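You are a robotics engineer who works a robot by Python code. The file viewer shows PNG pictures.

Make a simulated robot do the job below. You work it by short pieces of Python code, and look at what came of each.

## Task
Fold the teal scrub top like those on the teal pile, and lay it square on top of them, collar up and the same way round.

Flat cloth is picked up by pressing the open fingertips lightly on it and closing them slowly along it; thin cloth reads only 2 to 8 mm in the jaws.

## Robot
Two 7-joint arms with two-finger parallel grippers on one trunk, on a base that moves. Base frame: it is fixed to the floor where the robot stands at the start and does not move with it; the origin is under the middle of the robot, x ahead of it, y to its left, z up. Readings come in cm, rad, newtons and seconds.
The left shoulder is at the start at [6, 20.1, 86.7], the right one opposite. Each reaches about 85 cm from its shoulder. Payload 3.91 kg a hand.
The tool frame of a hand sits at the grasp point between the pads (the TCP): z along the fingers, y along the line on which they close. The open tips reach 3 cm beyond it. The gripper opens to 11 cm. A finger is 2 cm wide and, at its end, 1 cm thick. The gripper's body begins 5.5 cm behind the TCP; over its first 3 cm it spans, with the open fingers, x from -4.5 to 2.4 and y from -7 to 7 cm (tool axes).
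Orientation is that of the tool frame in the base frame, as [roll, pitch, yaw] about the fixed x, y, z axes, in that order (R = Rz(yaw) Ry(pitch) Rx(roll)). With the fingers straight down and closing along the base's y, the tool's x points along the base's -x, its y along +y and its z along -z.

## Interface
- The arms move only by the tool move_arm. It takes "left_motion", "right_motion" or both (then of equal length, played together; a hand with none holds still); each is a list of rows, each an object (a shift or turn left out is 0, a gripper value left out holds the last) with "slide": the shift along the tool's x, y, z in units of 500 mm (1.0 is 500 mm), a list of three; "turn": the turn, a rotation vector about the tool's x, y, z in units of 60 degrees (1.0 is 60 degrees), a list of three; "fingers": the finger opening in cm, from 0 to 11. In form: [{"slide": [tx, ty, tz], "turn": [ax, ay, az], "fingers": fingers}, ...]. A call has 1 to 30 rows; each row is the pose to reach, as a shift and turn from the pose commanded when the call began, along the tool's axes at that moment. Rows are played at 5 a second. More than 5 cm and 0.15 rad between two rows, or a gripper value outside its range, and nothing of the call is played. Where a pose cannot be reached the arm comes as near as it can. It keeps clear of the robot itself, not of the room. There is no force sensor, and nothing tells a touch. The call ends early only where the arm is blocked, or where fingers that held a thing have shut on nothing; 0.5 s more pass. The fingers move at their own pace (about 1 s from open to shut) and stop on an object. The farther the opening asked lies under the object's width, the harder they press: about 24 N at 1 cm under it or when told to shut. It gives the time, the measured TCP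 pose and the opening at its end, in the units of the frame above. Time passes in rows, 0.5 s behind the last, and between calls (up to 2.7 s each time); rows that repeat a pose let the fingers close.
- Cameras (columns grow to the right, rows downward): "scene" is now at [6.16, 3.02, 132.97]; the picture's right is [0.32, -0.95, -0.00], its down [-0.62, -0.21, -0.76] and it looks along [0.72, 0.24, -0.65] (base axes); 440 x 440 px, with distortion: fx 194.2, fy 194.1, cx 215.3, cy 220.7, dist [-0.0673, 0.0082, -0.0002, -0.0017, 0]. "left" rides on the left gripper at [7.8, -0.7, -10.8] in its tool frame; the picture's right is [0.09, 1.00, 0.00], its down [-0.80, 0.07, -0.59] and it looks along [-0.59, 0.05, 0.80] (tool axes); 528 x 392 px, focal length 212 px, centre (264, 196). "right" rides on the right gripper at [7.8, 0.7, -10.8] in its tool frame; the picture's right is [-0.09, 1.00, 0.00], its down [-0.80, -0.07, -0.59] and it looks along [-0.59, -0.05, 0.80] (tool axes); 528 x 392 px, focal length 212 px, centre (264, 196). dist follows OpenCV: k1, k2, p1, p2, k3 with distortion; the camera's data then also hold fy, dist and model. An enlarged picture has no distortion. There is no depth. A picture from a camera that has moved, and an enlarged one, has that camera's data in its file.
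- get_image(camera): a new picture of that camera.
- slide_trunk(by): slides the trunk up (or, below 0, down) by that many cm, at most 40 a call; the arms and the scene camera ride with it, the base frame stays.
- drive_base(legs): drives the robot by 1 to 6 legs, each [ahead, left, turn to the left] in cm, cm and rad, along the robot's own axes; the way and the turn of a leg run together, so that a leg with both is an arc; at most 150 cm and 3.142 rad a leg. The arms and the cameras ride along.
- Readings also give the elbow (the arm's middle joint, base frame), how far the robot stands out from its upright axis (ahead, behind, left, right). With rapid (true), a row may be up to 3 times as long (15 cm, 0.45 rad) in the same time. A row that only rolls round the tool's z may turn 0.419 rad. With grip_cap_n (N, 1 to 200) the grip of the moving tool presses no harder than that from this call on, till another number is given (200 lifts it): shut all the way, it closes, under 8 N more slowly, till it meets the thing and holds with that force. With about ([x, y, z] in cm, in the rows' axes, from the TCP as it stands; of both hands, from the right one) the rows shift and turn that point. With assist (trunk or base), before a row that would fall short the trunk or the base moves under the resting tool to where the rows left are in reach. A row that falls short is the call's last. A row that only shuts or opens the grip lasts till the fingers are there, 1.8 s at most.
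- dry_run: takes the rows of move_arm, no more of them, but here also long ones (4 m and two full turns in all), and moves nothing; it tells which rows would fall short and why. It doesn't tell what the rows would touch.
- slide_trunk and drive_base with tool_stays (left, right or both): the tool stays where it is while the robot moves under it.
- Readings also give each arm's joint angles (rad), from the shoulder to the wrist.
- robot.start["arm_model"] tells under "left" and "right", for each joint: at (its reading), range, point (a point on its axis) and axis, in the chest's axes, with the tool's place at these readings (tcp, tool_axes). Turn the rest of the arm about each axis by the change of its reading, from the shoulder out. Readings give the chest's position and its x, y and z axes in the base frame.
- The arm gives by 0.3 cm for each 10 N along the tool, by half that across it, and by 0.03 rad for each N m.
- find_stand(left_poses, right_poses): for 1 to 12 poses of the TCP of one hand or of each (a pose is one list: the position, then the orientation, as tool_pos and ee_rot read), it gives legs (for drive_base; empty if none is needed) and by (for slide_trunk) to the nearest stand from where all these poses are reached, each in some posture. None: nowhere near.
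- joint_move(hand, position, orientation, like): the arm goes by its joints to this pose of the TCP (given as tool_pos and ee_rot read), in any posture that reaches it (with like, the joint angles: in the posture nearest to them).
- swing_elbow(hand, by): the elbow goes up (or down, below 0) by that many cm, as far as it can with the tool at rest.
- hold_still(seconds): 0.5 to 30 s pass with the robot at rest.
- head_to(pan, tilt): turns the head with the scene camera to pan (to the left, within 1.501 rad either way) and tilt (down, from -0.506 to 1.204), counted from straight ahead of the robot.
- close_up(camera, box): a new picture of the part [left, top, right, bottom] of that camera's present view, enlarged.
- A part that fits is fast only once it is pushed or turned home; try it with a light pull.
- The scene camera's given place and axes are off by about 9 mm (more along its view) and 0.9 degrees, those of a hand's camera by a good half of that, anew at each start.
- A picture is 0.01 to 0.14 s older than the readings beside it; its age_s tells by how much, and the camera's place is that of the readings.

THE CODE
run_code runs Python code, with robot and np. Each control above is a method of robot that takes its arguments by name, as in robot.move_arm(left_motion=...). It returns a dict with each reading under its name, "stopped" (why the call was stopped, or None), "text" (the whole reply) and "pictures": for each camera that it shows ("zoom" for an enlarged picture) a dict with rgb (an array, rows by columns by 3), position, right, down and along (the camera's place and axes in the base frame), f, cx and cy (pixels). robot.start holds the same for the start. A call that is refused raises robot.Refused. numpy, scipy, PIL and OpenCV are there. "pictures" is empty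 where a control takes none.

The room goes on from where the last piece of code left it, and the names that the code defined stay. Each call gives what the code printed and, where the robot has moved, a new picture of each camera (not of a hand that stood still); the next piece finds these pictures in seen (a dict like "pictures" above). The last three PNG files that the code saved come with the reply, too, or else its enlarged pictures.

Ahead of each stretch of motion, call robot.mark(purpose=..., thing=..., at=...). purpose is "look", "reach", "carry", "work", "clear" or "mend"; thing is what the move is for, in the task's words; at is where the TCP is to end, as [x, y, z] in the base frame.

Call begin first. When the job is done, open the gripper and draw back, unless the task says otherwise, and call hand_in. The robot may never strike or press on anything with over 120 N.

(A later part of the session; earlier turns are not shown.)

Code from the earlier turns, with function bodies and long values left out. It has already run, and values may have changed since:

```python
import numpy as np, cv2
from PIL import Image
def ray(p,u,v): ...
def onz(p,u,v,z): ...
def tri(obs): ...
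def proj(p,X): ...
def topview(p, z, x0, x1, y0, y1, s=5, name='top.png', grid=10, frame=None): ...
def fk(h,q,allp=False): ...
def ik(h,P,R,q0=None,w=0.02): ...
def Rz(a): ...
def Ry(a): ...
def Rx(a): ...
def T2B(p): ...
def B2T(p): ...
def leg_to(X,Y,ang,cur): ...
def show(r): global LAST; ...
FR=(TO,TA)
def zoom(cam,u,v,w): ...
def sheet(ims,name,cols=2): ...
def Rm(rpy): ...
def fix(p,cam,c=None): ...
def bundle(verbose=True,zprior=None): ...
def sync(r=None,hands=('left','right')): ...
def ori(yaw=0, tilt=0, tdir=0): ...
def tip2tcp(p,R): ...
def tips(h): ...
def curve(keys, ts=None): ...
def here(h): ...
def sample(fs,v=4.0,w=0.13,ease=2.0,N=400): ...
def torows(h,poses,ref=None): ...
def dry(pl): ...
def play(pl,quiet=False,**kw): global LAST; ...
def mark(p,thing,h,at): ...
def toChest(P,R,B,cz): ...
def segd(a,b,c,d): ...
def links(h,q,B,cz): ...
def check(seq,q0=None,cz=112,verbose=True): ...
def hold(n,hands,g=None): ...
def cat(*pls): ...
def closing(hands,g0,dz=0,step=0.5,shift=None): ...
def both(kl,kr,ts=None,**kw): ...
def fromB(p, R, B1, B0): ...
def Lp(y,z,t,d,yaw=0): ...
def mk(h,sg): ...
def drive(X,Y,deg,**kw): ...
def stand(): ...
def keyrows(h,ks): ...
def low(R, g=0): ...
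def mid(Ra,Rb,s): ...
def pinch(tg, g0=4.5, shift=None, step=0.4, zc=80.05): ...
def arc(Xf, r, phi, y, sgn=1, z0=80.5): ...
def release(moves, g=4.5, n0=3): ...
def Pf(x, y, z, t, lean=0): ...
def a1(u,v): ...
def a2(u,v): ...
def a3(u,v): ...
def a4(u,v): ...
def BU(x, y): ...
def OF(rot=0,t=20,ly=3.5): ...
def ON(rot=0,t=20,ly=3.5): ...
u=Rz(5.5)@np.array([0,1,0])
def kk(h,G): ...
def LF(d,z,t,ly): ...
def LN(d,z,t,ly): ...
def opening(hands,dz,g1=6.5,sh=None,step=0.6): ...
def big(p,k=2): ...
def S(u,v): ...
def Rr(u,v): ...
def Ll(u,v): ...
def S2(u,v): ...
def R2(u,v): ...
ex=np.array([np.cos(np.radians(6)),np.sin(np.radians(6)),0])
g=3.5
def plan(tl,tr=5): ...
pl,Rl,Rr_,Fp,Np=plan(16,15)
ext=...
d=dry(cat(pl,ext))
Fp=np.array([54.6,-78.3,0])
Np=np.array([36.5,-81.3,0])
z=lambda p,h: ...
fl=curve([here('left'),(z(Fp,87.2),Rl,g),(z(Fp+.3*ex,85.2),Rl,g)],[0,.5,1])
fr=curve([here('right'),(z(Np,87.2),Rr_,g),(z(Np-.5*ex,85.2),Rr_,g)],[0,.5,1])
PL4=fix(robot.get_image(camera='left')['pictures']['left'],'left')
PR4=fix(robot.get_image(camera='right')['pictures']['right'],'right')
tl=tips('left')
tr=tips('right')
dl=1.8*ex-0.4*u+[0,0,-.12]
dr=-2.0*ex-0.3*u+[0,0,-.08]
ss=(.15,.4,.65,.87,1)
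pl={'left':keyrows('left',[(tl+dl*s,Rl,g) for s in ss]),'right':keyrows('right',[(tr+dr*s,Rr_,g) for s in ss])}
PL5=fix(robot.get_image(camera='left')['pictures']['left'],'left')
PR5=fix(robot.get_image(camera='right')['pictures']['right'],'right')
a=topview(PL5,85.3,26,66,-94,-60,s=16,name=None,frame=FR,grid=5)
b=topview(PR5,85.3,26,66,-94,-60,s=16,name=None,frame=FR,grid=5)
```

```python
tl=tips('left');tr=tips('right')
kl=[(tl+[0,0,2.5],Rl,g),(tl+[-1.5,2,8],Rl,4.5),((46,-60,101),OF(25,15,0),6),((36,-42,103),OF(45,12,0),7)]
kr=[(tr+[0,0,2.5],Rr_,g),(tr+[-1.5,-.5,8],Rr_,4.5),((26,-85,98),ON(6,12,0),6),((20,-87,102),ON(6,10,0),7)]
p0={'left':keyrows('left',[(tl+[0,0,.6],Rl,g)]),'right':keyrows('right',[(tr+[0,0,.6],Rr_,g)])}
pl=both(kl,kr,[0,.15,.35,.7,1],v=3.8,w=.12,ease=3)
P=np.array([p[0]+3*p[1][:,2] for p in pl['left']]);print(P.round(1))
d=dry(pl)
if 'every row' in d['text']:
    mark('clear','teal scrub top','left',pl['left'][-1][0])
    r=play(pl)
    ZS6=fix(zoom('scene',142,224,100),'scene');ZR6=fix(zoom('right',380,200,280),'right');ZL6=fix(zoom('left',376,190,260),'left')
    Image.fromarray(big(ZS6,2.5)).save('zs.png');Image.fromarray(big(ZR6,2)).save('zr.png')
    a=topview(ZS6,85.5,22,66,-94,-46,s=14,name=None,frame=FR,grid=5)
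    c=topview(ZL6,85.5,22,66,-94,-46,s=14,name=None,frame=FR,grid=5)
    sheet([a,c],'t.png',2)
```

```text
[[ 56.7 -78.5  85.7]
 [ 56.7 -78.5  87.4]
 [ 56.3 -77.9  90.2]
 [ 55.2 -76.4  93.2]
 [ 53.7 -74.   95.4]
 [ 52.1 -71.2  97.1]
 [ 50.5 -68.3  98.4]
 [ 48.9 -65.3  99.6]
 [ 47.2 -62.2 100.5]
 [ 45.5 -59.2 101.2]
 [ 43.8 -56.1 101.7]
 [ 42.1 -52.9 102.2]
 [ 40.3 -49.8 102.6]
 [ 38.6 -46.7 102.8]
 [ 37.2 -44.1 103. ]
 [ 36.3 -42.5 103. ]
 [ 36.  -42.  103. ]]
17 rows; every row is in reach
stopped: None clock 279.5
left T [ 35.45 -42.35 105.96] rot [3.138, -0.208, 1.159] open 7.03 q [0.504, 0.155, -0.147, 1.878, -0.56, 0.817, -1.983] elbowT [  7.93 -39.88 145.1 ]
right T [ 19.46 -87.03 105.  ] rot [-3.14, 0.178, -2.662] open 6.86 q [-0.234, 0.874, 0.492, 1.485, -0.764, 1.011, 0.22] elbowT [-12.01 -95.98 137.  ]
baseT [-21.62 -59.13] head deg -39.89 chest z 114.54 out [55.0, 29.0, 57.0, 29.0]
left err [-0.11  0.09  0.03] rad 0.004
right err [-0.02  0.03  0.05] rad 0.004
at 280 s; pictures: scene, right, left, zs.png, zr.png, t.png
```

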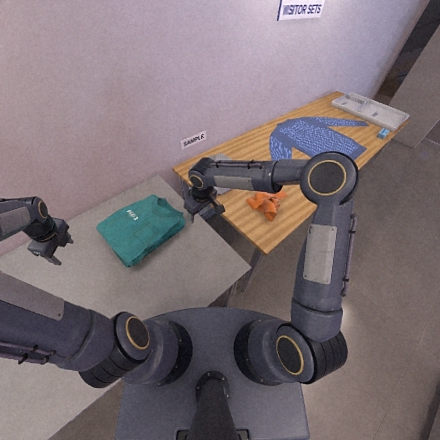

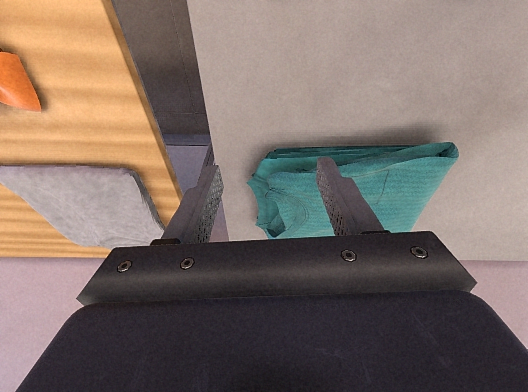

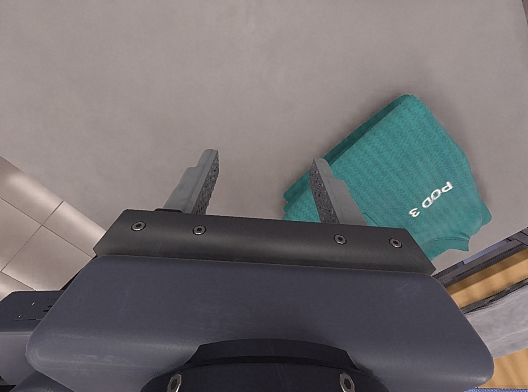

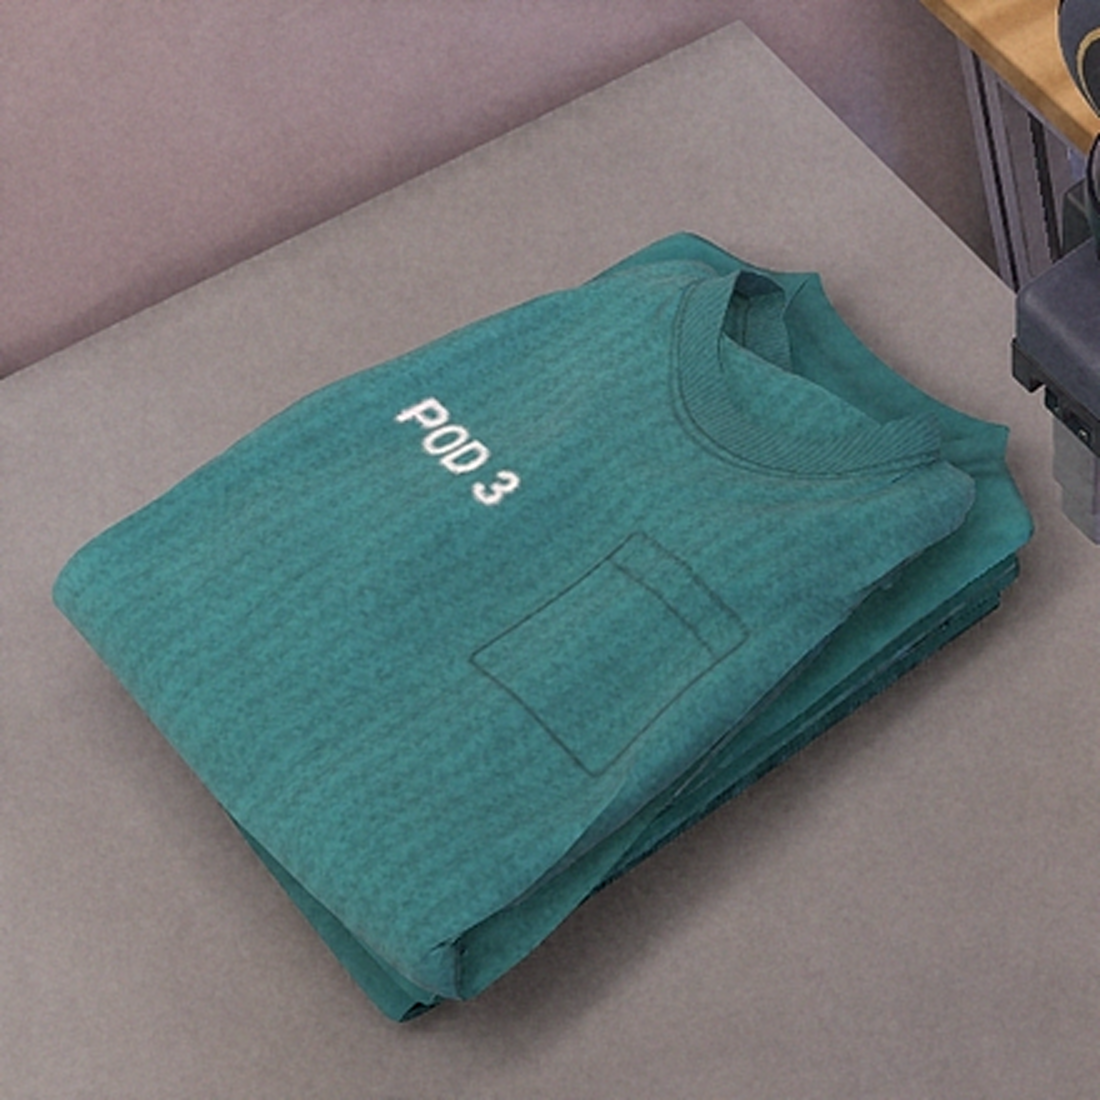

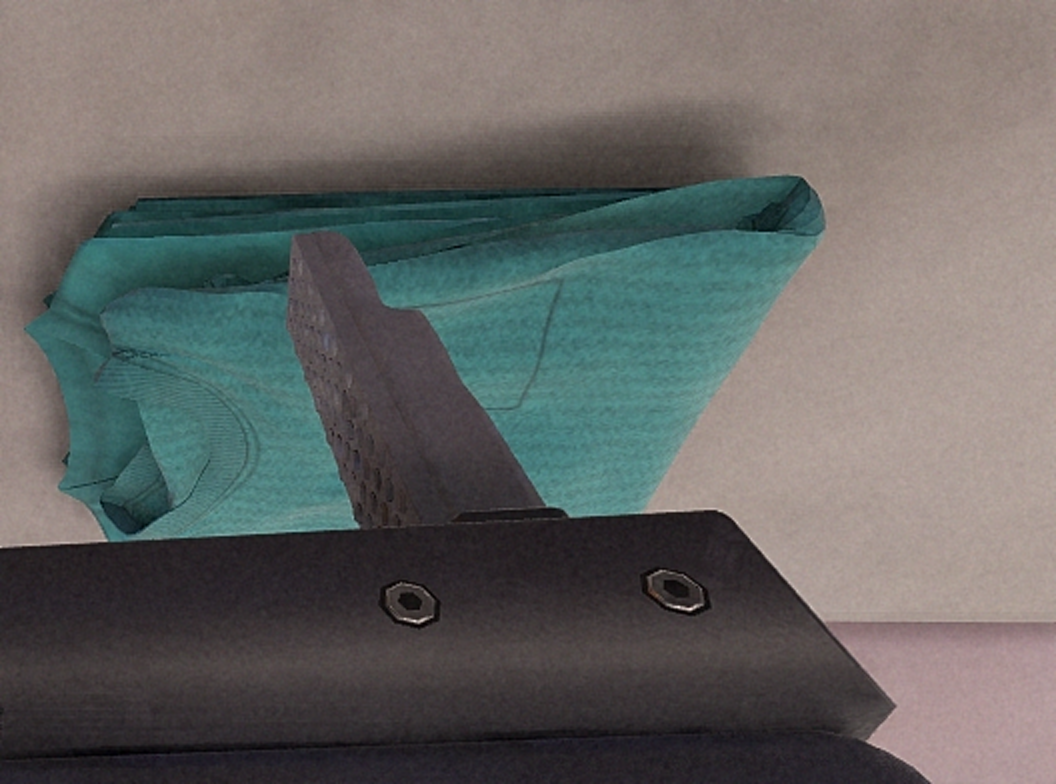

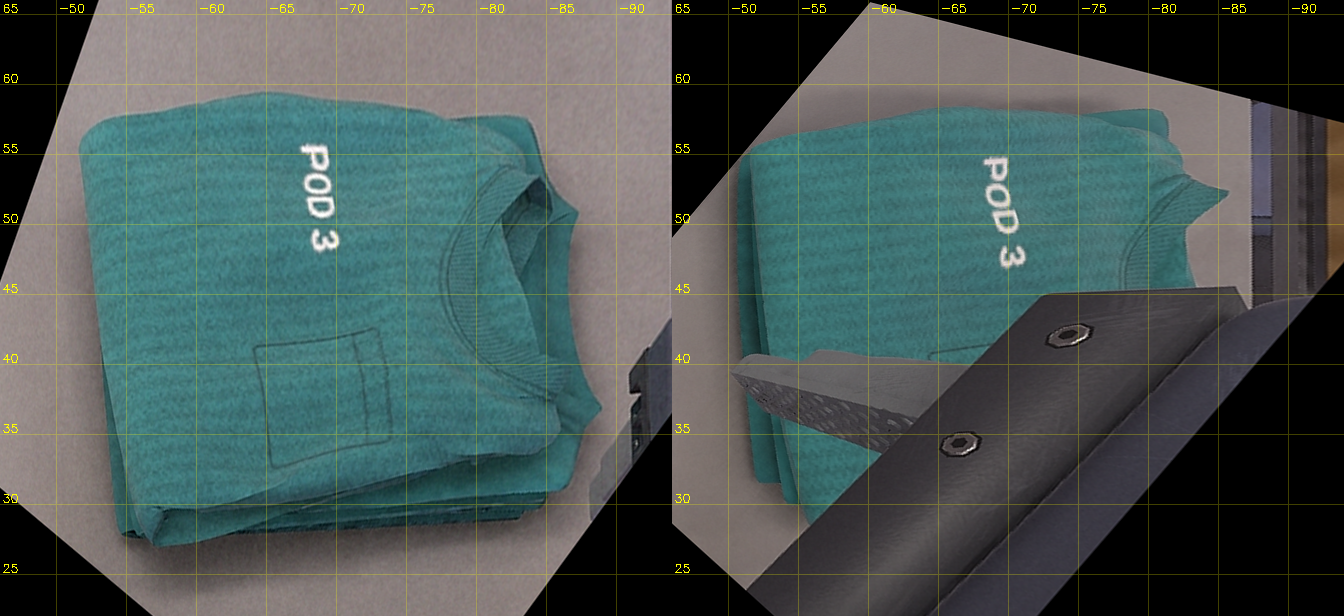

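Request:
hand_in()

```text
Handed in.
```

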